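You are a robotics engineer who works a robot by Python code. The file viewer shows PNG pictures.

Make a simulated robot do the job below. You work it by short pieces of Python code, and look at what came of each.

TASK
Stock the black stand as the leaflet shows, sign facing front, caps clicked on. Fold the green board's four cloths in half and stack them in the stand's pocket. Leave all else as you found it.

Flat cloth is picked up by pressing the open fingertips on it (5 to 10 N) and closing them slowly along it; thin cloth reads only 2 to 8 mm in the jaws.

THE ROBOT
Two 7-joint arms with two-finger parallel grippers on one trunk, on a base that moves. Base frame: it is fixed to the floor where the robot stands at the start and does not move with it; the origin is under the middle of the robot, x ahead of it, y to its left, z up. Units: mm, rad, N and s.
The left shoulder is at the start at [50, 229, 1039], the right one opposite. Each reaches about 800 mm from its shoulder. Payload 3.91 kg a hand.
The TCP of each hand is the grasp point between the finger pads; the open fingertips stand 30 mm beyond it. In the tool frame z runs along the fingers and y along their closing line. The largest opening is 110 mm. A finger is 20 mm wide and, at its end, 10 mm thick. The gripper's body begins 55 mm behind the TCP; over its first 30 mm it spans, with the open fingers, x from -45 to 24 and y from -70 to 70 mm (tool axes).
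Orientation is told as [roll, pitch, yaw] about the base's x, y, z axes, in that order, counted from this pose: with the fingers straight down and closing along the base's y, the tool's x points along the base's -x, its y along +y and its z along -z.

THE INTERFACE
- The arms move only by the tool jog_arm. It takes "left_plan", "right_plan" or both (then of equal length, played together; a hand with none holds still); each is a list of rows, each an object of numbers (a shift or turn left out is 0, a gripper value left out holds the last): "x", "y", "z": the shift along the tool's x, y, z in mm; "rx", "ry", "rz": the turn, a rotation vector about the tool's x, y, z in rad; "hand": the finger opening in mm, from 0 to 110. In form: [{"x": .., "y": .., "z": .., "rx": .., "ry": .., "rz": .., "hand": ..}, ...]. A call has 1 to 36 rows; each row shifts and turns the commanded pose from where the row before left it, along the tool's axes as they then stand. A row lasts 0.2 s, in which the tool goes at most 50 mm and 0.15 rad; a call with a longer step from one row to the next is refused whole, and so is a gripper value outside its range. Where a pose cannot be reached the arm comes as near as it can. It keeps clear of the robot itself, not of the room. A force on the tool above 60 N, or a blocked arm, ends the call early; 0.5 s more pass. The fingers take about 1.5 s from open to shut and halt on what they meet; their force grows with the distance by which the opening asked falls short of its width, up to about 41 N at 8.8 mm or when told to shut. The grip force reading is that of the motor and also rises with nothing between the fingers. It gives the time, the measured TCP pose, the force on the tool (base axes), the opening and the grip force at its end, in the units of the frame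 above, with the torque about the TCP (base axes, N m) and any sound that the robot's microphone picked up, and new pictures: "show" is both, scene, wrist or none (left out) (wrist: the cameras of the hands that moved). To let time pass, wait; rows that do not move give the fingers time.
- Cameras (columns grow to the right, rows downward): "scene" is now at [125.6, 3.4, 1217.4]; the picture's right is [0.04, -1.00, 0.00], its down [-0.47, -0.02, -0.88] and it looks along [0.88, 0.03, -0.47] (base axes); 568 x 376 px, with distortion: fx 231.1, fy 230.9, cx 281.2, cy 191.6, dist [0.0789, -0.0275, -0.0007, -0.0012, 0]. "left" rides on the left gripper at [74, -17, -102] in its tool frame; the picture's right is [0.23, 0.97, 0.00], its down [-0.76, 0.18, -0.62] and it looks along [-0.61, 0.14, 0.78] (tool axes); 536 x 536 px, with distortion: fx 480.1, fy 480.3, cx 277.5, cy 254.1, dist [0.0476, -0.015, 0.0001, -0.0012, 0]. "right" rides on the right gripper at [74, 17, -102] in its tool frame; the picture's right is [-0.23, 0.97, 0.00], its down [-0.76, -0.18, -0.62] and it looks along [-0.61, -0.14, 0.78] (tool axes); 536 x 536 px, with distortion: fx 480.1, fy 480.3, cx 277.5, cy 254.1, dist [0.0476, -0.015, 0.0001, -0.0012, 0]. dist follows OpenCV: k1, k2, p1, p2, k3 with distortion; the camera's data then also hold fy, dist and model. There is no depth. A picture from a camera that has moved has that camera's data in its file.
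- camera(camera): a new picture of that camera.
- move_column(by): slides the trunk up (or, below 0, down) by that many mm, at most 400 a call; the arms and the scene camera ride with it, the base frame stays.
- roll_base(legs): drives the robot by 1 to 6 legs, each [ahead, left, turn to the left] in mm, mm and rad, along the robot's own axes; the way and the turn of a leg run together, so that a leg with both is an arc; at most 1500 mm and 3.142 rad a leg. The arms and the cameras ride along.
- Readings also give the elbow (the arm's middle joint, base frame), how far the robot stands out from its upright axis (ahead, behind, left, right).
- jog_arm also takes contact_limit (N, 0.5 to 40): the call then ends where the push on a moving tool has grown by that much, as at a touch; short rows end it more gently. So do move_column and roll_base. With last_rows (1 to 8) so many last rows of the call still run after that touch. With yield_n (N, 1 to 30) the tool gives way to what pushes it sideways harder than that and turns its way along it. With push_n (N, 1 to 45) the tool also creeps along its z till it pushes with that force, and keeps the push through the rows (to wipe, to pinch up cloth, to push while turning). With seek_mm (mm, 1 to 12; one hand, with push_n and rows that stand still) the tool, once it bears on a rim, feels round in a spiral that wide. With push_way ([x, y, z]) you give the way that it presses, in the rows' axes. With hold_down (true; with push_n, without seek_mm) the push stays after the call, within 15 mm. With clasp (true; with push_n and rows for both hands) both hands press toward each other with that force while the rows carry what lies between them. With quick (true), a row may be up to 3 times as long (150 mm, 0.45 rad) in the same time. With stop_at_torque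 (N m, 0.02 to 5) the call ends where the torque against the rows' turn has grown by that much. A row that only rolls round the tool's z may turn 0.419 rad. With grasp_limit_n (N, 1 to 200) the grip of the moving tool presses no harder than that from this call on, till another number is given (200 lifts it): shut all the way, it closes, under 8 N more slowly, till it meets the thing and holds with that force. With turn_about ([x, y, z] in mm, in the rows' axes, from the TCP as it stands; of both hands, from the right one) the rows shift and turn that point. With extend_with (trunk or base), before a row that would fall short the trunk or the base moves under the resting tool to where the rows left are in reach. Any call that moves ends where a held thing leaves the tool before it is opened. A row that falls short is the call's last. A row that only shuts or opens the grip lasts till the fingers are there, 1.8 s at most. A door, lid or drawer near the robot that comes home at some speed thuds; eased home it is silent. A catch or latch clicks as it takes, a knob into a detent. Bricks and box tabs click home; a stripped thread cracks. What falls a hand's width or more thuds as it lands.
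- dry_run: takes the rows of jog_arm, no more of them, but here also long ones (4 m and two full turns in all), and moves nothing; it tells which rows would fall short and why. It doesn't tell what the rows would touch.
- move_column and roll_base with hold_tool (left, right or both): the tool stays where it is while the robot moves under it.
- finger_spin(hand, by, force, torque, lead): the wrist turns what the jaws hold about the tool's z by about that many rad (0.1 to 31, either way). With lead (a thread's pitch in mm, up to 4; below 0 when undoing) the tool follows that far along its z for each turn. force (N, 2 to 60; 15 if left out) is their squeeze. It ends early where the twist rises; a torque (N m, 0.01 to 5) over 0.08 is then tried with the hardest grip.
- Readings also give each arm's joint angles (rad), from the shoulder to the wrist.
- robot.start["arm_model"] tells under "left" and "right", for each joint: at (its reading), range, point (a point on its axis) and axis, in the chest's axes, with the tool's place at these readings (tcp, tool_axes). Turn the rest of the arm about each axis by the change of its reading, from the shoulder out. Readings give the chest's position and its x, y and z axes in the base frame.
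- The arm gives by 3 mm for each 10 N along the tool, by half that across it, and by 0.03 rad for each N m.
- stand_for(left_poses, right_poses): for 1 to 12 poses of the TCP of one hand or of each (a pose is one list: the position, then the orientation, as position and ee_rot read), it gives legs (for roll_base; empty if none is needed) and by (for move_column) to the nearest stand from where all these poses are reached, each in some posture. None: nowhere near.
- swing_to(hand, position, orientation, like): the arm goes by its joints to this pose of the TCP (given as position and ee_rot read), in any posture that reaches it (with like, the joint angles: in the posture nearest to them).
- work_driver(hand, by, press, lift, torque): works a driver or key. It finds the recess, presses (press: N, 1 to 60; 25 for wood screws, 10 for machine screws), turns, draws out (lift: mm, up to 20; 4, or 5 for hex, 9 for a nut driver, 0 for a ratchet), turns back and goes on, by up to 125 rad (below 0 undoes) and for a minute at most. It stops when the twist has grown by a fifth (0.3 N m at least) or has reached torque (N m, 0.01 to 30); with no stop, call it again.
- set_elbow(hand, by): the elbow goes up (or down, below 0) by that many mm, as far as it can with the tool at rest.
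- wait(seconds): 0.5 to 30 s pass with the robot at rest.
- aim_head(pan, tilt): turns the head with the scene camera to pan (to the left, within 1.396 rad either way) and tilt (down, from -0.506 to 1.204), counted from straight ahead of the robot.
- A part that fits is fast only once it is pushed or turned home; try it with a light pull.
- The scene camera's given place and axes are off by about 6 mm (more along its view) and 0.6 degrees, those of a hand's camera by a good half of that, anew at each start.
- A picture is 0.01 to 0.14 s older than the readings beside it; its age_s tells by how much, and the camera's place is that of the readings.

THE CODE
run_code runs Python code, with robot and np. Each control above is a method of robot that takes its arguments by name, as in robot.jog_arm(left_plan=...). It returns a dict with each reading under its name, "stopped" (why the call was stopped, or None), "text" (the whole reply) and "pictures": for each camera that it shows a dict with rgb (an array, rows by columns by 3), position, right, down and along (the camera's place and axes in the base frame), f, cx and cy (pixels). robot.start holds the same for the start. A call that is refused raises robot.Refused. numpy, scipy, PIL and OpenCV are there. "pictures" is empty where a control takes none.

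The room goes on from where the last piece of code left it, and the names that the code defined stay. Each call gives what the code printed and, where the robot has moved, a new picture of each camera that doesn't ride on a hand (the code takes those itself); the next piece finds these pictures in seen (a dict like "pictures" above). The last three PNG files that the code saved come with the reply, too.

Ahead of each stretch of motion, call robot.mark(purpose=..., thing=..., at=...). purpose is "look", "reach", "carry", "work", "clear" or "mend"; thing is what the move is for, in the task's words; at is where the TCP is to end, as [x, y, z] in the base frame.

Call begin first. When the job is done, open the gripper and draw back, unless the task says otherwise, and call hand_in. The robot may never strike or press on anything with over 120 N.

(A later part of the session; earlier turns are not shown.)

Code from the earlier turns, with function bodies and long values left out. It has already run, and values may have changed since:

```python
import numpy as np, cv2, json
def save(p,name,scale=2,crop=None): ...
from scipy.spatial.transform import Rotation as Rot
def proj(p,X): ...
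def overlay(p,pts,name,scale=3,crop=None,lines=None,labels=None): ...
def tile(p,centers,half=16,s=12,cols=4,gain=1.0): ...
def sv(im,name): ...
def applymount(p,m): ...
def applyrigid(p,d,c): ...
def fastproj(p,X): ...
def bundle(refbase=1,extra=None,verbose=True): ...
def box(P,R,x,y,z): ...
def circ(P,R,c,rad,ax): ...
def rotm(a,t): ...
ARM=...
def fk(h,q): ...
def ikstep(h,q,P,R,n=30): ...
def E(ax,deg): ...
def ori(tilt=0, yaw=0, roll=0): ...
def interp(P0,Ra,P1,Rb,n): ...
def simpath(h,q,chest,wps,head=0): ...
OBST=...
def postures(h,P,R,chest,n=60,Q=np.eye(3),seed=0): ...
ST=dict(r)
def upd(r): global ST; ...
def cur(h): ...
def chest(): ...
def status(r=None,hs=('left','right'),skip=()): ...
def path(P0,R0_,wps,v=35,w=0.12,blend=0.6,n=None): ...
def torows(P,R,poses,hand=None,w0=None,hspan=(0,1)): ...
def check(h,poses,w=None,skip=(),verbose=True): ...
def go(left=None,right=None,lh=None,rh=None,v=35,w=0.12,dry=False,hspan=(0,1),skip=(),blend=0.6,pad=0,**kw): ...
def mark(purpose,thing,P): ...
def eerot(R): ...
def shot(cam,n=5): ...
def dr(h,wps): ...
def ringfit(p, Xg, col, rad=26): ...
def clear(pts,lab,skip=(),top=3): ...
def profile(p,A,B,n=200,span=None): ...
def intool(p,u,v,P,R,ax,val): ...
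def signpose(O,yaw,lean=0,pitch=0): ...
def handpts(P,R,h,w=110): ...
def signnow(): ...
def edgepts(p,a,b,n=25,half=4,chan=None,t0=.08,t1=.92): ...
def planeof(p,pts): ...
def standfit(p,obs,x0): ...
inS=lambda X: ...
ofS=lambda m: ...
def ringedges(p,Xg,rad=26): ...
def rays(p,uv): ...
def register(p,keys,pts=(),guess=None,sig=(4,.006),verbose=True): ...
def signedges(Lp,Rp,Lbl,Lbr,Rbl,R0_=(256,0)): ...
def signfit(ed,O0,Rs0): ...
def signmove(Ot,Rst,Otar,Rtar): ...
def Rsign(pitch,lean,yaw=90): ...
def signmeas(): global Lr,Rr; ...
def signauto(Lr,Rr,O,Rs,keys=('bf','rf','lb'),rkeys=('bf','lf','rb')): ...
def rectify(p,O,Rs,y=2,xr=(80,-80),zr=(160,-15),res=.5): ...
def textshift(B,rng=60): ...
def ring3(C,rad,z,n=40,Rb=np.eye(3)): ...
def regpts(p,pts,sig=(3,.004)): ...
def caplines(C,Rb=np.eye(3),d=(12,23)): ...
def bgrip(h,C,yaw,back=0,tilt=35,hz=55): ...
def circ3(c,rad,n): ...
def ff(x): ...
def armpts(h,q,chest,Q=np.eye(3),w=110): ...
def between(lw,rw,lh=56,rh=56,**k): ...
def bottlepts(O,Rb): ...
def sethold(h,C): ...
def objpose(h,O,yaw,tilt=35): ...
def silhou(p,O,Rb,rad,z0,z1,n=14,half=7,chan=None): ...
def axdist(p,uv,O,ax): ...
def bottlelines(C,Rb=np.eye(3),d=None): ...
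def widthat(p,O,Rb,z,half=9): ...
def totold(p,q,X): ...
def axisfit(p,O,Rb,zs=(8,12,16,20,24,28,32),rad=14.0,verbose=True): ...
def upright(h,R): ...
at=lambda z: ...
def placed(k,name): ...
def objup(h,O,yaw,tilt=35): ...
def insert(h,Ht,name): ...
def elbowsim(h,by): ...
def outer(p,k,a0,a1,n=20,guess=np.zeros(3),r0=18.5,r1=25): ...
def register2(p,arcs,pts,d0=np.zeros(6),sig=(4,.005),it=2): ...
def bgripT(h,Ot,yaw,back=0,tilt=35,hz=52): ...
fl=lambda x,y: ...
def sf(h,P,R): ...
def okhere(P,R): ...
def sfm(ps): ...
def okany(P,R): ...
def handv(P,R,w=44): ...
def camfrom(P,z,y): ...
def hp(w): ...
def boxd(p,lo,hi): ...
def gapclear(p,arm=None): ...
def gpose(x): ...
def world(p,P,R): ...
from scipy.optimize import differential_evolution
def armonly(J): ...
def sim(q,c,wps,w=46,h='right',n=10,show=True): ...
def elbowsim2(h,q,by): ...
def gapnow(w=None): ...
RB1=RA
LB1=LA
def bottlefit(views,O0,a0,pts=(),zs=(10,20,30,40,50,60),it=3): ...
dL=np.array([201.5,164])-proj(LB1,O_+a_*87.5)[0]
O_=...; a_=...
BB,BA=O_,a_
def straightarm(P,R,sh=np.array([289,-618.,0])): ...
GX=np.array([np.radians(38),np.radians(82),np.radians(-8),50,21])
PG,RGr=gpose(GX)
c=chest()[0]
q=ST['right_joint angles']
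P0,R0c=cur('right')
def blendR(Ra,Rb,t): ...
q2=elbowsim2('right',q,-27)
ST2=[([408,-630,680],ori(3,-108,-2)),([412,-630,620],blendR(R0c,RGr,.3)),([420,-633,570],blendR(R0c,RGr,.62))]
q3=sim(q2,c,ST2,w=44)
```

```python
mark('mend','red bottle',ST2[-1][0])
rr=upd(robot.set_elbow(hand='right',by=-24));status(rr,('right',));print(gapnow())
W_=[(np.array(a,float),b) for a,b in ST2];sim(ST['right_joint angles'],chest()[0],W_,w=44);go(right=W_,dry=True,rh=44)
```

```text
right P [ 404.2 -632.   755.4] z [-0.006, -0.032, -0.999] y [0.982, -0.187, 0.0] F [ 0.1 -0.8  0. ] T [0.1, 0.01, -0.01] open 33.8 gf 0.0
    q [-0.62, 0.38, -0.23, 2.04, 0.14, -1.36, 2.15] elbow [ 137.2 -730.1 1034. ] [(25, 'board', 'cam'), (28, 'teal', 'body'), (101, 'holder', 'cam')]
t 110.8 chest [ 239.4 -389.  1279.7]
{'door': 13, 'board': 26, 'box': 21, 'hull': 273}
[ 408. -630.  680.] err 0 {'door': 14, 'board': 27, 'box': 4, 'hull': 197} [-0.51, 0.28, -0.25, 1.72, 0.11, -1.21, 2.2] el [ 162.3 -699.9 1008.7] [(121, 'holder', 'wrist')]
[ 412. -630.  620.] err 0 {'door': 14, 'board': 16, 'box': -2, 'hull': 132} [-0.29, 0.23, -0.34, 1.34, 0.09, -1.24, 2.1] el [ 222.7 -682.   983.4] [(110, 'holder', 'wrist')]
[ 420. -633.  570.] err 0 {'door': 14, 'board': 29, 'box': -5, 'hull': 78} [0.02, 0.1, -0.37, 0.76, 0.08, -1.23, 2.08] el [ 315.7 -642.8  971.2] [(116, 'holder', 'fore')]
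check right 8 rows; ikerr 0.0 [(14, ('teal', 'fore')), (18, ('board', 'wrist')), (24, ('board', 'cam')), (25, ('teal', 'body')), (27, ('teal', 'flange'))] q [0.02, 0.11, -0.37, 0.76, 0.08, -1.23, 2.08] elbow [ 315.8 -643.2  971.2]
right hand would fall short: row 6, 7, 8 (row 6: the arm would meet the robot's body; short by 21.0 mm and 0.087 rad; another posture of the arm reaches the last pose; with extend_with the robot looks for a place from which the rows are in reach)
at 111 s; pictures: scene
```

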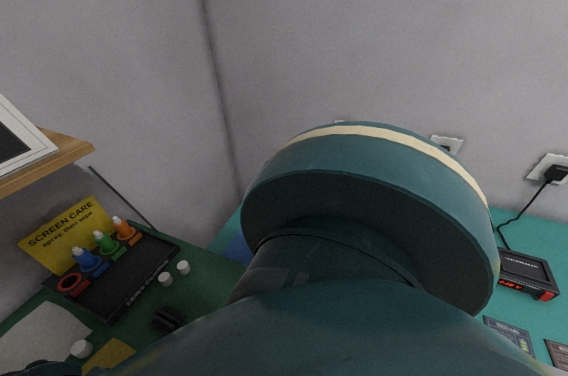

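```python
import inspect
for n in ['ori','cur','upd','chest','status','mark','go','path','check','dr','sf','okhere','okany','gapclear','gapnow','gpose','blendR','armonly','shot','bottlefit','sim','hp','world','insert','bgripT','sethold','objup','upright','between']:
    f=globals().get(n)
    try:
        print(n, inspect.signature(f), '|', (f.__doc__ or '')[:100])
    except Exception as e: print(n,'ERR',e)
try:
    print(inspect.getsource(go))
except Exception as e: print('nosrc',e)
print(cur('right'),cur('left'),chest())
print(ST2, PG, RGr, BB, BA)
```

```text
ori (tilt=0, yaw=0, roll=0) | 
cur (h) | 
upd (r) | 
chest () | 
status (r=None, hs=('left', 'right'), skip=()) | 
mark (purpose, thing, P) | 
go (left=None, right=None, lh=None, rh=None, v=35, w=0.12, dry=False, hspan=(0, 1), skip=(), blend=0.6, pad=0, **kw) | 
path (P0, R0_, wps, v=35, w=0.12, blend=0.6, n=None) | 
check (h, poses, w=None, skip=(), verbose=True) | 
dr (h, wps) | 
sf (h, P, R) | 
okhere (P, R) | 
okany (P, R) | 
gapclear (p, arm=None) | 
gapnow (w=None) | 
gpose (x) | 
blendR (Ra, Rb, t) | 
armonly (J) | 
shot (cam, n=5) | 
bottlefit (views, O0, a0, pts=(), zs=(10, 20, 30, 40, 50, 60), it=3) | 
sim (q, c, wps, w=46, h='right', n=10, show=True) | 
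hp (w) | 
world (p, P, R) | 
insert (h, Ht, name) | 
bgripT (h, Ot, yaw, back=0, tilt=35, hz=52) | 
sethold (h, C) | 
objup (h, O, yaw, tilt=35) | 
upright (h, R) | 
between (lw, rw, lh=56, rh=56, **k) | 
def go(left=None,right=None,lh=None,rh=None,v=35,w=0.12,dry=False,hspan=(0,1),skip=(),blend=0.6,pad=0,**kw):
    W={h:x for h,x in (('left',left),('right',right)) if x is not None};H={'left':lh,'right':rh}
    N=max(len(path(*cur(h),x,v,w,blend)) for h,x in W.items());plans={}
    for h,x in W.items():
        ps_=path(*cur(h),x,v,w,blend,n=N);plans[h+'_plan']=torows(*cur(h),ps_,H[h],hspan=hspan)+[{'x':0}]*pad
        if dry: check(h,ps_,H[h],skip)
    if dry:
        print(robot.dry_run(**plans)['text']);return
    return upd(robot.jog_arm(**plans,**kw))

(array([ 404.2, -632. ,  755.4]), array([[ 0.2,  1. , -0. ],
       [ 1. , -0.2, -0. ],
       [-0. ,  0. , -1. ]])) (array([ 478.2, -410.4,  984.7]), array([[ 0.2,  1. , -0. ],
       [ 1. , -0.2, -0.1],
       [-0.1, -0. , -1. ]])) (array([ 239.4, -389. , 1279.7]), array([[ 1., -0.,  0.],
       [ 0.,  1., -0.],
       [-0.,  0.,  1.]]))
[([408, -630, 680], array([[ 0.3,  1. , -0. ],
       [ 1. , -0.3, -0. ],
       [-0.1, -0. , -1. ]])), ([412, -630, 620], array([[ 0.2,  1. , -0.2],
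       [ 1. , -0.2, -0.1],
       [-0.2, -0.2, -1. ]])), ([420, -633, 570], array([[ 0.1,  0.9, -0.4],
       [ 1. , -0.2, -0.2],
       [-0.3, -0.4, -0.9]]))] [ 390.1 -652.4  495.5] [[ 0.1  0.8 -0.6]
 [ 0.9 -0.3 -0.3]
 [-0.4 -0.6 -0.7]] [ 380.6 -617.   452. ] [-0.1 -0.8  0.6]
at 111 s; pictures: none, as the robot has not moved
```

```python
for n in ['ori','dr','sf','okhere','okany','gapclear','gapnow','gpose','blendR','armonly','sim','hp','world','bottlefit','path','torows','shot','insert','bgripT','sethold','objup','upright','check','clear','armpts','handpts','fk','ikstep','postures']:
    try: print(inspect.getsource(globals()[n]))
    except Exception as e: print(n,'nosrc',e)
pr=shot('right');pl=shot('left')
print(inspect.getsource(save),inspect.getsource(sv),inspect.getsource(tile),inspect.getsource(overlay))
```

```text
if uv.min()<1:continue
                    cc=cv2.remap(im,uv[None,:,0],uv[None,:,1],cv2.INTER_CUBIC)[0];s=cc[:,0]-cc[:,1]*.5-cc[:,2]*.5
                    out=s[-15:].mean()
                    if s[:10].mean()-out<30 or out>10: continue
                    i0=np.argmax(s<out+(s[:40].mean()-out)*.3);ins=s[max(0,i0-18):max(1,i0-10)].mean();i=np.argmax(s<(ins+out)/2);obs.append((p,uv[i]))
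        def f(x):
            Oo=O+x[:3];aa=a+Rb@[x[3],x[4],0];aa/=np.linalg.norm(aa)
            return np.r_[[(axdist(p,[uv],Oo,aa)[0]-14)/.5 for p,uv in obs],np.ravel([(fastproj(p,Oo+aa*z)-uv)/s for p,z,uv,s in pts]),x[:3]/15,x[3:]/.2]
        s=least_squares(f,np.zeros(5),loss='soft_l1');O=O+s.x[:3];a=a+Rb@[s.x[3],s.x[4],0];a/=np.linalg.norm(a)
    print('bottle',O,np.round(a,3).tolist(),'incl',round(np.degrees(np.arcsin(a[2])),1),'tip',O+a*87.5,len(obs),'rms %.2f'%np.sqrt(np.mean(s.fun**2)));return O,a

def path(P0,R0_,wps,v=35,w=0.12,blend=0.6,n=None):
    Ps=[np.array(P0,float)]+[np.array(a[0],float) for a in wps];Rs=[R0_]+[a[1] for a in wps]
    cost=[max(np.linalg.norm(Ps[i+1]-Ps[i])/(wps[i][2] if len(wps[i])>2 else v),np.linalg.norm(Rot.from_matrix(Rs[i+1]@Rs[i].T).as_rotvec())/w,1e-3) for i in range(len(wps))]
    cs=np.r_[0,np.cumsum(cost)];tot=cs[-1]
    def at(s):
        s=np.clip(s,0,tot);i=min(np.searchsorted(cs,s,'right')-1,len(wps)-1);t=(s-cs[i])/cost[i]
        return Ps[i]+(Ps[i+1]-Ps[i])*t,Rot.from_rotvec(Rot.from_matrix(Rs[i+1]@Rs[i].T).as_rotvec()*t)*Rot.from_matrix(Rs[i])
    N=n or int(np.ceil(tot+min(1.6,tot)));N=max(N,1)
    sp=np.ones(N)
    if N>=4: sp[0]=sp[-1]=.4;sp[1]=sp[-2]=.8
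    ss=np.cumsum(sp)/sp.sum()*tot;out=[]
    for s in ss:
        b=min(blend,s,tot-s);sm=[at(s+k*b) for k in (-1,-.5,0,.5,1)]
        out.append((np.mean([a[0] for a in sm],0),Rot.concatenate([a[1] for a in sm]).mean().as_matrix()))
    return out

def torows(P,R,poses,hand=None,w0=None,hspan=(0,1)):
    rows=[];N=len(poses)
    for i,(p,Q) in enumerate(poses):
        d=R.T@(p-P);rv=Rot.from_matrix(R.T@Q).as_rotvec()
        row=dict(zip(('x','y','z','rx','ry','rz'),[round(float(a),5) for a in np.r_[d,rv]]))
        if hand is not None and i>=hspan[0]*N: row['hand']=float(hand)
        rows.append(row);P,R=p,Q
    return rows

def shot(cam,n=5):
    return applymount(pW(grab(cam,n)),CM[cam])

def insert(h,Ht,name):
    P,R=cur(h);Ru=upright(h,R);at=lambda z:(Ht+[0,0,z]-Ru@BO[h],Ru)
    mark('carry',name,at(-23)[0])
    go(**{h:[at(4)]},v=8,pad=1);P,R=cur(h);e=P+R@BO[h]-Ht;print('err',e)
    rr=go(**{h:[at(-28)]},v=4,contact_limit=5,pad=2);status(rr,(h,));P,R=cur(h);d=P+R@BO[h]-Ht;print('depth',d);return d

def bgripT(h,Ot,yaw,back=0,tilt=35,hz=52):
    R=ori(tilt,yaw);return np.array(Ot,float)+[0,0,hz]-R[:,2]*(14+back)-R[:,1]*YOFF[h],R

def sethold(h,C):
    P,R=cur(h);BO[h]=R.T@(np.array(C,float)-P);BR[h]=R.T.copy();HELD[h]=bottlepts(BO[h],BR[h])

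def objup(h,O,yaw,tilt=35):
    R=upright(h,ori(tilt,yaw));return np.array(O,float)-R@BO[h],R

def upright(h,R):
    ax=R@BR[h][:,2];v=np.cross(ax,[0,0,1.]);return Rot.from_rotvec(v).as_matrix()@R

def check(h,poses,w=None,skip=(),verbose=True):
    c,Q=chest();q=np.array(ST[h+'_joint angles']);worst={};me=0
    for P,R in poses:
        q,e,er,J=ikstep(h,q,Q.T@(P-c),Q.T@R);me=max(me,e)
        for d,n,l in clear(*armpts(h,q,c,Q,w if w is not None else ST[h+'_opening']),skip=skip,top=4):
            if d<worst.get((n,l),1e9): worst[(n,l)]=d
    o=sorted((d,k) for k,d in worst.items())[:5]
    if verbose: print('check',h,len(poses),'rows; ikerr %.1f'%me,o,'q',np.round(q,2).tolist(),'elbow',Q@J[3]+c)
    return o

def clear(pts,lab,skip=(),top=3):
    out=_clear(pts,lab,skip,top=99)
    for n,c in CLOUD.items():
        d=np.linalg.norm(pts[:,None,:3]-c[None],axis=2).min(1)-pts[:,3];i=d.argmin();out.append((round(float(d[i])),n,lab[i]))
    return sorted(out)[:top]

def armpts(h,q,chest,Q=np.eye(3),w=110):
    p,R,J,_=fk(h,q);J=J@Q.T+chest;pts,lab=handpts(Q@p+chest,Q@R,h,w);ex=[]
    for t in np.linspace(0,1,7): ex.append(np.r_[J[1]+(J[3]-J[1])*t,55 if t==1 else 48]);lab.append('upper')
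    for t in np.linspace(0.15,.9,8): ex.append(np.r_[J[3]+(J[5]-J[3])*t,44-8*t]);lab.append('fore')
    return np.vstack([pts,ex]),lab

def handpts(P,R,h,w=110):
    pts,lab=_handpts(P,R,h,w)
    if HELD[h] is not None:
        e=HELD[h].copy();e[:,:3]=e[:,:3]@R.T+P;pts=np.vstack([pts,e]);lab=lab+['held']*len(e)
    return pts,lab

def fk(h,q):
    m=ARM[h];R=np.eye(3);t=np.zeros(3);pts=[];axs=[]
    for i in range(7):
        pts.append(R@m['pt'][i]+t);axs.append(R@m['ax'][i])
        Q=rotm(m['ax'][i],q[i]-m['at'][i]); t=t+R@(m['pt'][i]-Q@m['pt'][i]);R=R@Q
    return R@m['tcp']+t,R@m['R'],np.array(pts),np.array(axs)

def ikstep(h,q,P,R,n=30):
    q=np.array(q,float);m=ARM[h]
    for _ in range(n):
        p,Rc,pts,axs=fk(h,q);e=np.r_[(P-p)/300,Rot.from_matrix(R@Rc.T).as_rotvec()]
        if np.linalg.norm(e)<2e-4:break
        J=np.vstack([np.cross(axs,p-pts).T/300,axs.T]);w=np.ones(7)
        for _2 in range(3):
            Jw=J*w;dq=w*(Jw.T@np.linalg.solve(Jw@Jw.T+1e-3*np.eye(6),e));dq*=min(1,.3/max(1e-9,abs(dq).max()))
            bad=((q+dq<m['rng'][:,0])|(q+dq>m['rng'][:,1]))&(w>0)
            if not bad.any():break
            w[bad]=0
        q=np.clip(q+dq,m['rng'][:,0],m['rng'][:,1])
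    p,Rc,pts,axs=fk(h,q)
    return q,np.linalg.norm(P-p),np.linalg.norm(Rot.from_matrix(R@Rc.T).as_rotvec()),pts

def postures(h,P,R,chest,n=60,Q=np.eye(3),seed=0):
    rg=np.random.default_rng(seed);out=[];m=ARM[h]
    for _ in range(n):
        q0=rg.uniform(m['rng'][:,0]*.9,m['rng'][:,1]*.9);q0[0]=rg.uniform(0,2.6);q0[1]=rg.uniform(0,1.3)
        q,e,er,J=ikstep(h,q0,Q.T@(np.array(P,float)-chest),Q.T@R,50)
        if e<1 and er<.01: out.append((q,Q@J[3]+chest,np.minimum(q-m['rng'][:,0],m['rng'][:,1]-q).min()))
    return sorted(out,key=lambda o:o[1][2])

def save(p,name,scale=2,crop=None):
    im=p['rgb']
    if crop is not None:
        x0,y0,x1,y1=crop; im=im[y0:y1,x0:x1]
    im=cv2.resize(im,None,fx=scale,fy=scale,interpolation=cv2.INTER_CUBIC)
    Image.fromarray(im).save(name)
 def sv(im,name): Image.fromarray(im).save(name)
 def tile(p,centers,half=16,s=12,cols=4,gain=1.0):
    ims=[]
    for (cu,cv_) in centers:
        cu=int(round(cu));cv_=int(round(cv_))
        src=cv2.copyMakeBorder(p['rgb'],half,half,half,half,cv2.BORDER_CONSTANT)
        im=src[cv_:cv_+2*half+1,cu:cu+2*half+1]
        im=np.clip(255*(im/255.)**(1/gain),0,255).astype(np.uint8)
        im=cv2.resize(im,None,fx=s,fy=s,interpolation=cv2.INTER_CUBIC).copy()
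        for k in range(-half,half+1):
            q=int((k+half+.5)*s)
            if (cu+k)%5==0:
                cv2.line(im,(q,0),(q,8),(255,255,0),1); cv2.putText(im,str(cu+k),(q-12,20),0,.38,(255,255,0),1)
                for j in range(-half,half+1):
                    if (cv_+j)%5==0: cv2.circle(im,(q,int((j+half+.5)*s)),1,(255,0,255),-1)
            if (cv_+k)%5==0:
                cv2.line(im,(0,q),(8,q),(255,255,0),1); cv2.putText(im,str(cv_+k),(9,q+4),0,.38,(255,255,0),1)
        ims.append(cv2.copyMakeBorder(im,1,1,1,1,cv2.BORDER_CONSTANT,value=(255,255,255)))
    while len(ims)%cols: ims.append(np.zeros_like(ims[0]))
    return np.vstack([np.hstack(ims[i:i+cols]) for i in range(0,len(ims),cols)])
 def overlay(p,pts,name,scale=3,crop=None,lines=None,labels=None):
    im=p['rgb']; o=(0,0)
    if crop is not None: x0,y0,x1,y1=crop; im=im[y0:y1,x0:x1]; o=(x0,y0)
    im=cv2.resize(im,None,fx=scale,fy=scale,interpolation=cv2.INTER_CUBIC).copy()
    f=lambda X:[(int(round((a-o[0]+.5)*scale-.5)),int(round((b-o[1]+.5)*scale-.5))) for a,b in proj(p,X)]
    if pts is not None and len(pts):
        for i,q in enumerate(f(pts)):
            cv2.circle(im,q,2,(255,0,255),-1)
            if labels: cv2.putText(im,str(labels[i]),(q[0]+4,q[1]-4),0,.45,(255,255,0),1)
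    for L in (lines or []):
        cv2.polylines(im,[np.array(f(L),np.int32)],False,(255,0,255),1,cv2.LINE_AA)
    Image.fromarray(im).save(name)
at 111 s; pictures: none, as the robot has not moved
```

```python
save(pr,'r.png',2);save(pl,'l.png',2)
```

```text
at 111 s; pictures: r.png, l.png
```

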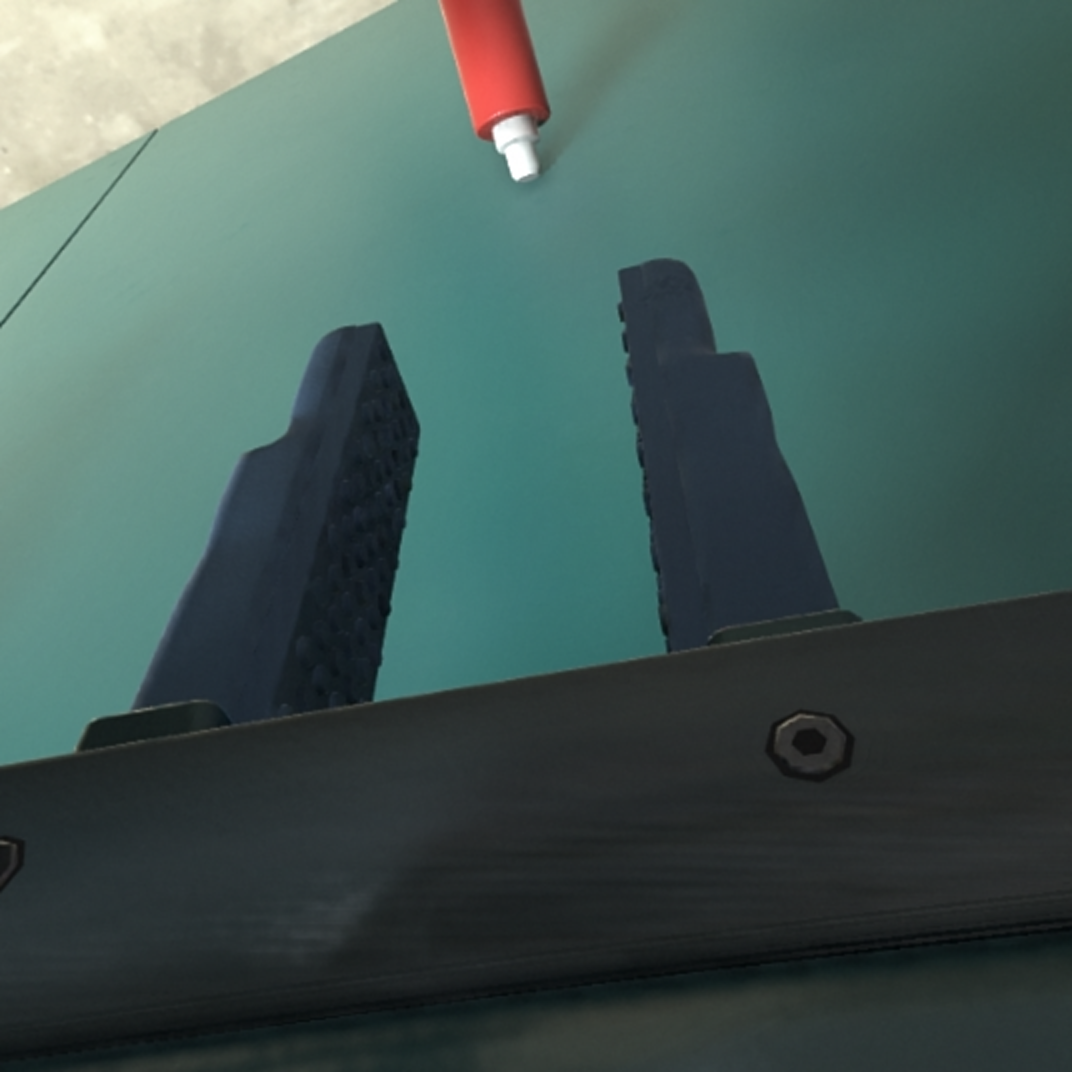

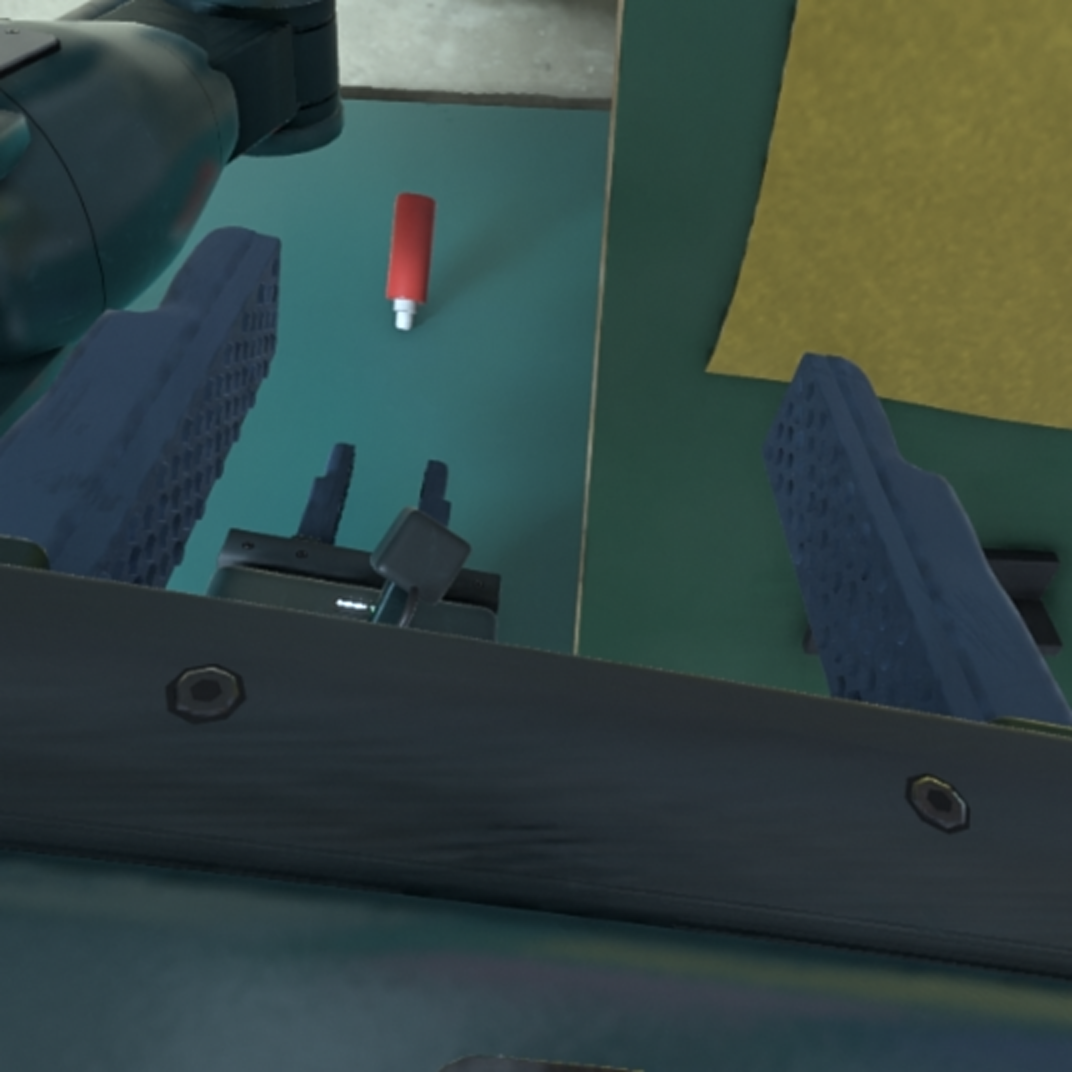

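```python
c,Q=chest();q0=ST['right_joint angles']
sim(q0,c,ST2+[(PG-40*RGr[:,2],RGr),(PG,RGr)],w=44)
def drp(wps,v=25):
    ps_=path(*cur('right'),wps,v,.12,.3)
    rows=torows(*cur('right'),ps_)
    t=robot.dry_run(right_plan=rows)['text']
    return ps_,t
ps_,t=drp(ST2);print([np.round(p[0]).tolist() for p in ps_]);print(t)
R0c=cur('right')[1]
for wps in ([((404,-632,z),R0c) for z in (600,)],[((404,-632,z),R0c) for z in (560,)],[((425,-634,z),R0c) for z in (700,560,)]):
    ps_,t=drp(wps);print([np.round(p[0][2]).tolist() for p in ps_]);print(t)
```

```text
[ 408 -630  680] err 0 {'door': 14, 'board': 27, 'box': 4, 'hull': 197} [-0.51, 0.28, -0.25, 1.72, 0.11, -1.21, 2.2] el [ 162.3 -699.9 1008.7] [(121, 'holder', 'wrist')]
[ 412 -630  620] err 0 {'door': 14, 'board': 16, 'box': -2, 'hull': 132} [-0.29, 0.23, -0.34, 1.34, 0.09, -1.24, 2.1] el [ 222.7 -682.   983.4] [(110, 'holder', 'wrist')]
[ 420 -633  570] err 0 {'door': 14, 'board': 29, 'box': -5, 'hull': 78} [0.02, 0.1, -0.37, 0.76, 0.08, -1.23, 2.08] el [ 315.7 -642.8  971.2] [(116, 'holder', 'fore')]
[ 415.6 -641.8  524.4] err 62 {'door': 20, 'board': -12, 'box': -6, 'hull': 31} [0.34, -0.03, -0.42, 0.08, 0.08, -1.14, 2.07] el [ 410.3 -601.5  993.8] [(75, 'holder', 'fore')]
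[ 390.1 -652.4  495.5] err 84 {'door': 9, 'board': -10, 'box': -2, 'hull': 2} [0.3, -0.02, -0.47, 0.05, 0.11, -1.07, 2.07] el [ 398.6 -603.6  989. ] [(96, 'holder', 'fore')]
[[405.0, -632.0, 747.0], [406.0, -631.0, 729.0], [407.0, -631.0, 707.0], [408.0, -630.0, 685.0], [409.0, -630.0, 662.0], [411.0, -630.0, 640.0], [412.0, -630.0, 618.0], [416.0, -631.0, 596.0], [419.0, -632.0, 579.0], [420.0, -633.0, 570.0]]
right hand would fall short: row 8, 9, 10 (row 8: the arm would meet the robot's body; short by 19.0 mm and 0.087 rad; another posture of the arm reaches the last pose; with extend_with the robot looks for a place from which the rows are in reach)
[746.0, 726.0, 702.0, 678.0, 653.0, 629.0, 610.0, 600.0]
every row is in reach
[746.0, 727.0, 704.0, 681.0, 658.0, 634.0, 611.0, 588.0, 569.0, 560.0]
every row is in reach
[747.0, 729.0, 707.0, 683.0, 660.0, 636.0, 612.0, 588.0, 569.0, 560.0]
every row is in reach
at 111 s; pictures: scene
```

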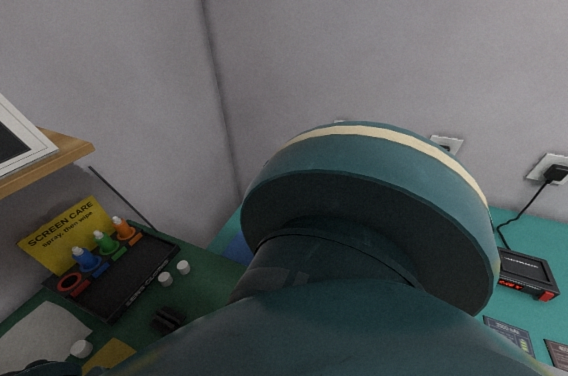

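```python
import time
t0=time.time()
def okp(wps,v=40):
    ps_=path(*cur('right'),wps,v,.14,.01)
    t=robot.dry_run(right_plan=torows(*cur('right'),ps_))['text']
    return 'every row' in t, t
for t in (0.15,0.3,0.45,0.62):
    R=blendR(R0c,RGr,t)
    for u in (410,425,440,455):
        line=[]
        for v in (-632,-638,-644,-650):
            P=np.array([u,v,600.])
            g=gapclear(world(hp(36),P,R))
            ok,tx=okp([((max(u,420),-634,640),R0c),(P,R)])
            line.append('%s d%.0f b%.0f B%.0f'%('OK' if ok else ('body' if 'body' in tx else 'no'),g['door'],g['box'],g['board']))
        print(t,u,line)
print(time.time()-t0)
```

```text
0.15 410 ['OK d16 b-4 B52', 'OK d10 b1 B52', 'OK d4 b6 B52', 'OK d-2 b9 B52']
0.15 425 ['OK d16 b2 B44', 'OK d10 b6 B44', 'OK d4 b11 B44', 'OK d-2 b16 B44']
0.15 440 ['OK d16 b7 B38', 'OK d10 b13 B38', 'OK d4 b19 B38', 'OK d-2 b24 B38']
0.15 455 ['OK d16 b7 B34', 'OK d10 b13 B34', 'OK d4 b19 B34', 'OK d-2 b25 B34']
0.3 410 ['OK d19 b-2 B46', 'OK d13 b2 B46', 'OK d7 b6 B46', 'OK d1 b11 B46']
0.3 425 ['OK d19 b3 B40', 'OK d13 b9 B40', 'OK d7 b15 B40', 'OK d1 b20 B40']
0.3 440 ['OK d19 b3 B38', 'OK d13 b9 B38', 'OK d7 b15 B38', 'OK d1 b21 B38']
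0.3 455 ['OK d19 b5 B38', 'OK d13 b10 B38', 'OK d7 b15 B38', 'OK d1 b21 B38']
0.45 410 ['body d21 b-2 B46', 'OK d15 b4 B46', 'OK d9 b10 B46', 'OK d3 b16 B46']
0.45 425 ['OK d21 b-2 B44', 'OK d15 b4 B44', 'OK d9 b10 B44', 'OK d3 b16 B44']
0.45 440 ['OK d21 b-1 B44', 'OK d15 b5 B44', 'OK d9 b10 B44', 'OK d3 b16 B44']
0.45 455 ['OK d21 b5 B44', 'OK d15 b11 B44', 'OK d9 b16 B44', 'OK d3 b22 B44']
0.62 410 ['body d24 b-6 B54', 'OK d18 b-0 B54', 'OK d12 b6 B54', 'OK d6 b12 B54']
0.62 425 ['OK d24 b-6 B54', 'OK d18 b-0 B54', 'OK d12 b6 B54', 'OK d6 b12 B54']
0.62 440 ['OK d24 b1 B54', 'OK d18 b7 B54', 'OK d12 b12 B54', 'OK d6 b17 B54']
0.62 455 ['OK d24 b9 B54', 'OK d18 b13 B54', 'OK d12 b17 B54', 'OK d6 b22 B54']
9.996551513671875
at 111 s; pictures: scene
```

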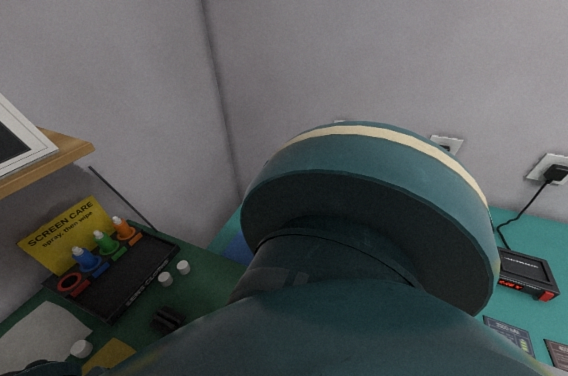

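```python
ST2=[((411,-632,680),R0c),((420,-636,620),blendR(R0c,RGr,.3)),((426,-641,565),blendR(R0c,RGr,.65))]
q1=sim(q0,c,ST2,w=40)
print(okp(ST2,25))
for dz in (60,80,95,110):
    print('trunk -',dz)
    q=q1.copy()
    for k in np.linspace(0,dz,6)[1:]:
        q=sim(q,c-[0,0,k],ST2[-1:],w=40,show=(k==dz),n=2)
    sim(q,c-[0,0,dz],[(PG-40*RGr[:,2]+[0,-2,0],RGr),(PG,RGr)],w=44)
print(okany(PG,RGr),sf('right',PG,RGr),sf('right',PG-40*RGr[:,2],RGr))
```

```text
[ 411 -632  680] err 0 {'door': 13, 'board': 28, 'box': 5, 'hull': 198} [-0.51, 0.33, -0.28, 1.72, 0.12, -1.16, 2.12] el [ 162.4 -712.6 1012.9] [(127, 'holder', 'wrist')]
[ 420 -636  620] err 0 {'door': 10, 'board': 14, 'box': 4, 'hull': 133} [-0.27, 0.24, -0.33, 1.33, 0.11, -1.24, 2.09] el [ 228.5 -684.2  982.6] [(107, 'holder', 'wrist')]
[ 426 -641  565] err 0 {'door': 10, 'board': 21, 'box': 2, 'hull': 75} [0.08, 0.1, -0.37, 0.65, 0.08, -1.2, 2.06] el [ 334.5 -640.   973.1] [(111, 'holder', 'fore')]
(True, 'every row is in reach')
trunk - 60
[ 426 -641  565] err 0 {'door': -4, 'board': 51, 'box': 2, 'hull': 69} [-0.1, 0.18, -0.35, 1.14, 0.1, -1.49, 2.08] el [ 279.  -667.5  913.3] [(120, 'handles', 'upper')]
[ 415.6 -643.8  524.4] err 0 {'door': -2, 'board': 4, 'box': -6, 'hull': 31} [0.32, 0.0, -0.39, 0.22, 0.07, -1.28, 2.06] el [ 404.7 -610.2  931.1] [(92, 'holder', 'fore')]
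[ 390.1 -652.4  495.5] err 20 {'door': 9, 'board': -3, 'box': -8, 'hull': 2} [0.26, 0.01, -0.37, 0.21, 0.05, -1.19, 2.06] el [ 388.3 -614.6  925. ] [(117, 'holder', 'fore')]
trunk - 80
[ 426 -641  565] err 0 {'door': -18, 'board': 59, 'box': 2, 'hull': 67} [-0.14, 0.2, -0.34, 1.25, 0.1, -1.56, 2.08] el [ 267.5 -673.9  895. ] [(102, 'handles', 'upper')]
[ 415.6 -643.8  524.4] err 0 {'door': -18, 'board': 45, 'box': -3, 'hull': 31} [0.14, 0.08, -0.38, 0.63, 0.08, -1.5, 2.07] el [ 353.1 -633.9  896. ] [(132, 'holder', 'fore')]
[ 390.1 -652.4  495.5] err 0 {'door': 9, 'board': 38, 'box': -8, 'hull': 2} [0.23, 0.03, -0.39, 0.31, 0.07, -1.28, 2.06] el [ 379.4 -620.   902.2] [(128, 'holder', 'fore')]
trunk - 95
[ 426 -641  565] err 0 {'door': -32, 'board': 64, 'box': 2, 'hull': 65} [-0.16, 0.22, -0.34, 1.33, 0.11, -1.61, 2.09] el [ 260.1 -678.2  881.5] [(90, 'handles', 'upper')]
[ 415.6 -643.8  524.4] err 0 {'door': -31, 'board': 61, 'box': -5, 'hull': 31} [0.08, 0.11, -0.38, 0.78, 0.08, -1.59, 2.08] el [ 334.7 -643.   878.3] [(147, 'holder', 'fore')]
[ 390.1 -652.4  495.5] err 0 {'door': -5, 'board': 62, 'box': -6, 'hull': 2} [0.11, 0.09, -0.39, 0.59, 0.08, -1.43, 2.07] el [ 342.9 -636.7  879.2] [(159, 'holder', 'fore')]
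trunk - 110
[ 426 -641  565] err 0 {'door': -45, 'board': 68, 'box': 2, 'hull': 64} [-0.18, 0.23, -0.33, 1.41, 0.11, -1.67, 2.09] el [ 253.6 -682.1  868. ] [(79, 'handles', 'upper')]
[ 415.6 -643.8  524.4] err 0 {'door': -43, 'board': 71, 'box': -3, 'hull': 31} [0.04, 0.13, -0.38, 0.91, 0.09, -1.67, 2.08] el [ 320.5 -650.3  862.3] [(143, 'handles', 'upper')]
[ 390.1 -652.4  495.5] err 0 {'door': -15, 'board': 76, 'box': -4, 'hull': 2} [0.04, 0.12, -0.38, 0.76, 0.08, -1.53, 2.08] el [ 322.3 -646.7  862.1] [(145, 'handles', 'upper')]
True legs: [] by: -300.0 legs: [] by: -200.0
at 111 s; pictures: scene
```

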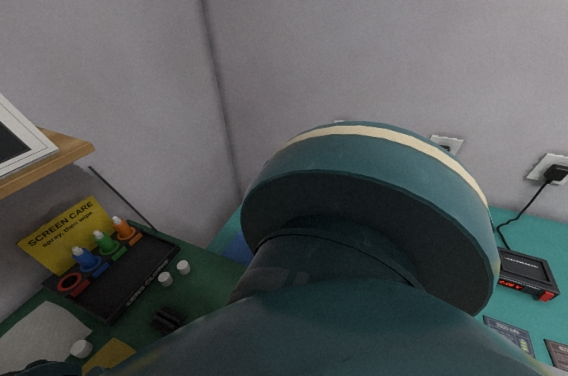

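```python
def simcol(q,z0,z1,wp,w=40):
    for k in np.linspace(z0,z1,5)[1:]:
        q=sim(q,c-[0,0,k],[wp],w=w,show=(k==z1),n=2)
    return q
for d1,wp2,d2 in ((42,((418,-644,540),blendR(R0c,RGr,.88)),82),(45,((416,-645,538),blendR(R0c,RGr,.9)),85),(48,((414,-645,532),blendR(R0c,RGr,.88)),86)):
    print('--',d1,d2)
    q=simcol(q1,0,d1,ST2[-1]);q=sim(q,c-[0,0,d1],[wp2],w=44);q=simcol(q,d1,d2,wp2,44)
    sim(q,c-[0,0,d2],[(PG-32*RGr[:,2]+[0,-2,0],RGr),(PG,RGr)],w=44)
print(ARM['right']['rng'])
# which point is nearest to the box at the grasp
pp=world(hp(44),PG,RGr);d=boxd(pp,[50,-586,400],[423,-190,770]);print(hp(44)[np.argsort(d)[:3]],np.sort(d)[:3])
```

```text
-- 42 82
[ 426 -641  565] err 0 {'door': 5, 'board': 44, 'box': 2, 'hull': 69} [-0.06, 0.16, -0.36, 1.02, 0.09, -1.41, 2.07] el [ 291.4 -660.9  930.1] [(128, 'holder', 'fore')]
[ 418 -644  540] err 0 {'door': 6, 'board': 26, 'box': 2, 'hull': 47} [0.16, 0.07, -0.38, 0.54, 0.08, -1.34, 2.06] el [ 358.5 -630.8  935. ] [(115, 'holder', 'fore')]
[ 418 -644  540] err 0 {'door': -9, 'board': 61, 'box': -2, 'hull': 42} [0.01, 0.14, -0.37, 0.94, 0.09, -1.57, 2.08] el [ 311.3 -653.5  889.9] [(141, 'handles', 'upper')]
[ 410.5 -645.9  518.6] err 0 {'door': -8, 'board': 49, 'box': -5, 'hull': 25} [0.14, 0.08, -0.38, 0.61, 0.07, -1.48, 2.07] el [ 352.3 -634.   893.8] [(137, 'holder', 'fore')]
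[ 390.1 -652.4  495.5] err 0 {'door': 9, 'board': 44, 'box': -9, 'hull': 2} [0.21, 0.04, -0.39, 0.37, 0.07, -1.31, 2.06] el [ 371.7 -623.4  898. ] [(135, 'holder', 'fore')]
-- 45 85
[ 426 -641  565] err 0 {'door': 4, 'board': 45, 'box': 2, 'hull': 69} [-0.06, 0.17, -0.36, 1.04, 0.09, -1.43, 2.08] el [ 289.2 -662.   927.2] [(129, 'holder', 'fore')]
[ 416 -645  538] err 0 {'door': 5, 'board': 27, 'box': 2, 'hull': 45} [0.17, 0.06, -0.38, 0.53, 0.08, -1.35, 2.06] el [ 360.1 -630.3  932.3] [(116, 'holder', 'fore')]
[ 416 -645  538] err 0 {'door': -11, 'board': 63, 'box': -2, 'hull': 40} [0.01, 0.14, -0.37, 0.93, 0.09, -1.58, 2.08] el [ 312.  -653.4  886.9] [(140, 'handles', 'upper')]
[ 410.5 -645.9  518.6] err 0 {'door': -9, 'board': 52, 'box': -5, 'hull': 25} [0.13, 0.08, -0.38, 0.65, 0.08, -1.5, 2.07] el [ 347.9 -636.1  890. ] [(140, 'holder', 'fore')]
[ 390.1 -652.4  495.5] err 0 {'door': 6, 'board': 52, 'box': -9, 'hull': 2} [0.18, 0.06, -0.39, 0.44, 0.07, -1.35, 2.07] el [ 363.  -627.3  892.9] [(142, 'holder', 'fore')]
-- 48 86
[ 426 -641  565] err 0 {'door': 2, 'board': 46, 'box': 2, 'hull': 69} [-0.07, 0.17, -0.36, 1.06, 0.09, -1.44, 2.08] el [ 287.  -663.2  924.4] [(129, 'holder', 'fore')]
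[ 414 -645  532] err 0 {'door': 4, 'board': 32, 'box': 2, 'hull': 39} [0.16, 0.07, -0.38, 0.53, 0.08, -1.33, 2.06] el [ 356.8 -631.1  928.6] [(121, 'holder', 'fore')]
[ 414 -645  532] err 0 {'door': -11, 'board': 67, 'box': -3, 'hull': 35} [0.01, 0.14, -0.37, 0.92, 0.08, -1.55, 2.08] el [ 310.7 -653.2  885.8] [(139, 'handles', 'upper')]
[ 410.5 -645.9  518.6] err 0 {'door': -10, 'board': 53, 'box': -5, 'hull': 25} [0.12, 0.09, -0.38, 0.66, 0.08, -1.51, 2.07] el [ 346.5 -636.7  888.8] [(141, 'holder', 'fore')]
[ 390.1 -652.4  495.5] err 0 {'door': 5, 'board': 54, 'box': -9, 'hull': 2} [0.17, 0.06, -0.38, 0.45, 0.07, -1.36, 2.07] el [ 360.5 -628.4  891.3] [(144, 'holder', 'fore')]
[[-1.2  3. ]
 [-0.4  2.6]
 [-2.6  2.6]
 [ 0.   2.5]
 [-2.9  2.9]
 [-2.   2. ]
 [-3.   3. ]]
[[  18.   -52.   -96.     4.5]
 [  18.   -52.   -59.     4.5]
 [   0.     0.  -122.    36. ]] [ 4.3 14.2 20.3]
at 111 s; pictures: none, as the robot has not moved
```

```python
print(OBST['teal'],OBST.get('handles'))
def swivel(h,q,c_,dirn,steps=40,ds=.05):
    q=np.array(q,float);p,R,J,ax=fk(h,q);out=[]
    prev=None
    for i in range(steps):
        _,_,pts,axs=fk(h,q);Jm=np.vstack([np.cross(axs,p-pts).T/300,axs.T]);nv=np.linalg.svd(Jm)[2][-1]
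        if prev is None:
            e1=fk(h,q+1e-3*nv)[2][3]-pts[3]
            if e1@dirn<0: nv=-nv
        elif nv@prev<0: nv=-nv
        prev=nv;q,e,er,J=ikstep(h,q+ds*nv,p,R);out.append((q.copy(),Q@J[3]+c_))
    return out
for qq,el in swivel('right',q0,c,np.array([0,1.,0]),24)[1::2]: print(np.round(qq,2),el)
qa=sim(q0,c,ST2[:1])
for qq,el in swivel('right',qa,c,np.array([0,1.,0]),24)[1::2]: print(np.round(qq,2),el)
```

```text
([-600, -1400, 0], [668, -690, 862]) ([0, -700, 600], [125, -655, 830])
[-0.6  0.3 -0.2  2.   0.1 -1.4  2.1] [ 130.7 -713.2 1030.7]
[-0.7  0.3 -0.1  2.   0.1 -1.4  2. ] [ 125.2 -696.3 1028.5]
[-0.7  0.2 -0.1  2.   0.1 -1.4  2. ] [ 120.8 -679.  1026.6]
[-0.7  0.1 -0.1  2.   0.  -1.4  1.9] [ 117.6 -661.3 1025.1]
[-0.7  0.1 -0.   2.   0.  -1.4  1.8] [ 115.6 -643.3 1024. ]
[-0.7  0.   0.   2.  -0.  -1.4  1.8] [ 114.9 -625.2 1023.3]
[-0.7 -0.   0.1  2.  -0.  -1.4  1.7] [ 115.4 -607.1 1023.1]
[-0.7 -0.1  0.1  2.  -0.1 -1.4  1.6] [ 117.2 -589.1 1023.3]
[-0.7 -0.2  0.1  2.  -0.1 -1.4  1.6] [ 120.2 -571.3 1023.9]
[-0.6 -0.2  0.2  2.  -0.1 -1.4  1.5] [ 124.3 -553.8 1025. ]
[-0.6 -0.3  0.2  2.  -0.1 -1.4  1.4] [ 129.6 -536.7 1026.4]
[-0.6 -0.3  0.3  2.  -0.1 -1.4  1.4] [ 136.1 -520.2 1028.2]
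[ 411 -632  680] err 0 {'door': 13, 'board': 28, 'box': 5, 'hull': 198} [-0.51, 0.33, -0.28, 1.72, 0.12, -1.16, 2.12] el [ 162.4 -712.6 1012.9] [(127, 'holder', 'wrist')]
[-0.5  0.3 -0.2  1.7  0.1 -1.2  2.1] [ 156.7 -697.9 1010.9]
[-0.5  0.2 -0.2  1.7  0.1 -1.2  2. ] [ 151.9 -682.7 1009.2]
[-0.6  0.2 -0.1  1.7  0.1 -1.2  1.9] [ 148.3 -667.  1007.8]
[-0.6  0.1 -0.1  1.7  0.  -1.2  1.9] [ 145.7 -651.  1006.7]
[-0.6  0.1 -0.   1.7  0.  -1.2  1.8] [ 144.3 -634.9 1006. ]
[-0.6 -0.   0.   1.7 -0.  -1.2  1.8] [ 144.  -618.6 1005.6]
[-0.6 -0.1  0.1  1.7 -0.  -1.2  1.7] [ 144.9 -602.3 1005.5]
[-0.6 -0.1  0.1  1.7 -0.1 -1.2  1.6] [ 147.  -586.2 1005.8]
[-0.5 -0.2  0.2  1.7 -0.1 -1.2  1.6] [ 150.2 -570.4 1006.5]
[-0.5 -0.2  0.2  1.7 -0.1 -1.2  1.5] [ 154.5 -554.9 1007.4]
[-0.5 -0.3  0.3  1.7 -0.1 -1.1  1.4] [ 159.8 -539.9 1008.7]
[-0.5 -0.3  0.3  1.7 -0.2 -1.1  1.4] [ 166.1 -525.4 1010.3]
at 111 s; pictures: none, as the robot has not moved
```

```python
STP=[(30,((421,-643,549),blendR(R0c,RGr,.84))),(58,((414,-645,531),blendR(R0c,RGr,.97))),(82,None)]
q=q1.copy();z0=0;wp=ST2[-1]
for dz,nw in STP:
    print('trunk',dz);q=simcol(q,z0,dz,wp,44);z0=dz
    if nw: q=sim(q,c-[0,0,dz],[nw],w=44);wp=nw
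q=sim(q,c-[0,0,82],[(PG-28*RGr[:,2]+[0,-1,0],RGr),(PG,RGr)],w=44)
pl_=shot('left');print(ST['left_joint angles'])
```

```text
trunk 30
[ 426 -641  565] err 0 {'door': 11, 'board': 38, 'box': 2, 'hull': 70} [-0.02, 0.15, -0.36, 0.93, 0.09, -1.36, 2.07] el [ 301.2 -655.9  941.6] [(125, 'holder', 'fore')]
[ 421 -643  549] err 0 {'door': 12, 'board': 21, 'box': 2, 'hull': 57} [0.15, 0.07, -0.38, 0.55, 0.08, -1.32, 2.06] el [ 356.  -631.8  946.5] [(111, 'holder', 'fore')]
trunk 58
[ 421 -643  549] err 0 {'door': 10, 'board': 46, 'box': 3, 'hull': 53} [0.04, 0.12, -0.37, 0.85, 0.08, -1.49, 2.07] el [ 320.2 -648.7  914.1] [(132, 'holder', 'fore')]
[ 414 -645  531] err 0 {'door': 11, 'board': 27, 'box': 2, 'hull': 38} [0.2, 0.05, -0.38, 0.48, 0.07, -1.39, 2.06] el [ 368.7 -626.4  921.3] [(116, 'holder', 'fore')]
trunk 82
[ 414 -645  531] err 0 {'door': 0, 'board': 55, 'box': -3, 'hull': 35} [0.08, 0.11, -0.38, 0.77, 0.08, -1.55, 2.07] el [ 333.2 -643.2  891.1] [(142, 'holder', 'fore')]
[ 407.9 -646.   515.7] err 0 {'door': 1, 'board': 49, 'box': -6, 'hull': 22} [0.15, 0.07, -0.38, 0.59, 0.07, -1.46, 2.07] el [ 353.6 -632.7  894. ] [(138, 'holder', 'fore')]
[ 390.1 -652.4  495.5] err 0 {'door': 9, 'board': 44, 'box': -9, 'hull': 2} [0.21, 0.04, -0.39, 0.37, 0.07, -1.31, 2.06] el [ 371.7 -623.4  898. ] [(135, 'holder', 'fore')]
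[1.819, -0.002, -2.131, 2.157, 1.449, -0.904, 0.384]
at 111 s; pictures: none, as the robot has not moved
```

```python
mark('mend','red bottle',ST2[-1][0])
rr=go(right=ST2,rh=44,v=22,w=.1,blend=.3,contact_limit=8,hspan=(.7,1))
status(rr,('right',));print(gapnow(),chest()[0])
pr1=shot('right');pl1=shot('left');save(pr1,'r.png',2);save(pl1,'l.png',2)
```

```text
["right joints allow a turn about the tool's z of: [1.047, -1.222]"]
right P [ 425.1 -642.2  564.5] z [-0.442, -0.199, -0.875] y [0.887, -0.243, -0.393] F [ 1.1 -0.   0.4] T [0.01, 0.12, -0.02] open 43.9 gf 0.0
    q [0.08, 0.09, -0.36, 0.65, 0.07, -1.2, 2.05] elbow [ 333.2 -639.7  971.9] [(21, 'board', 'fore'), (25, 'teal', 'body'), (112, 'holder', 'fore')]
t 118.9 chest [ 239.5 -389.  1279.2]
{'door': 14, 'board': 22, 'box': 3, 'hull': 74} [ 239.5 -389.  1279.2]
at 119 s; pictures: scene, r.png, l.png
```

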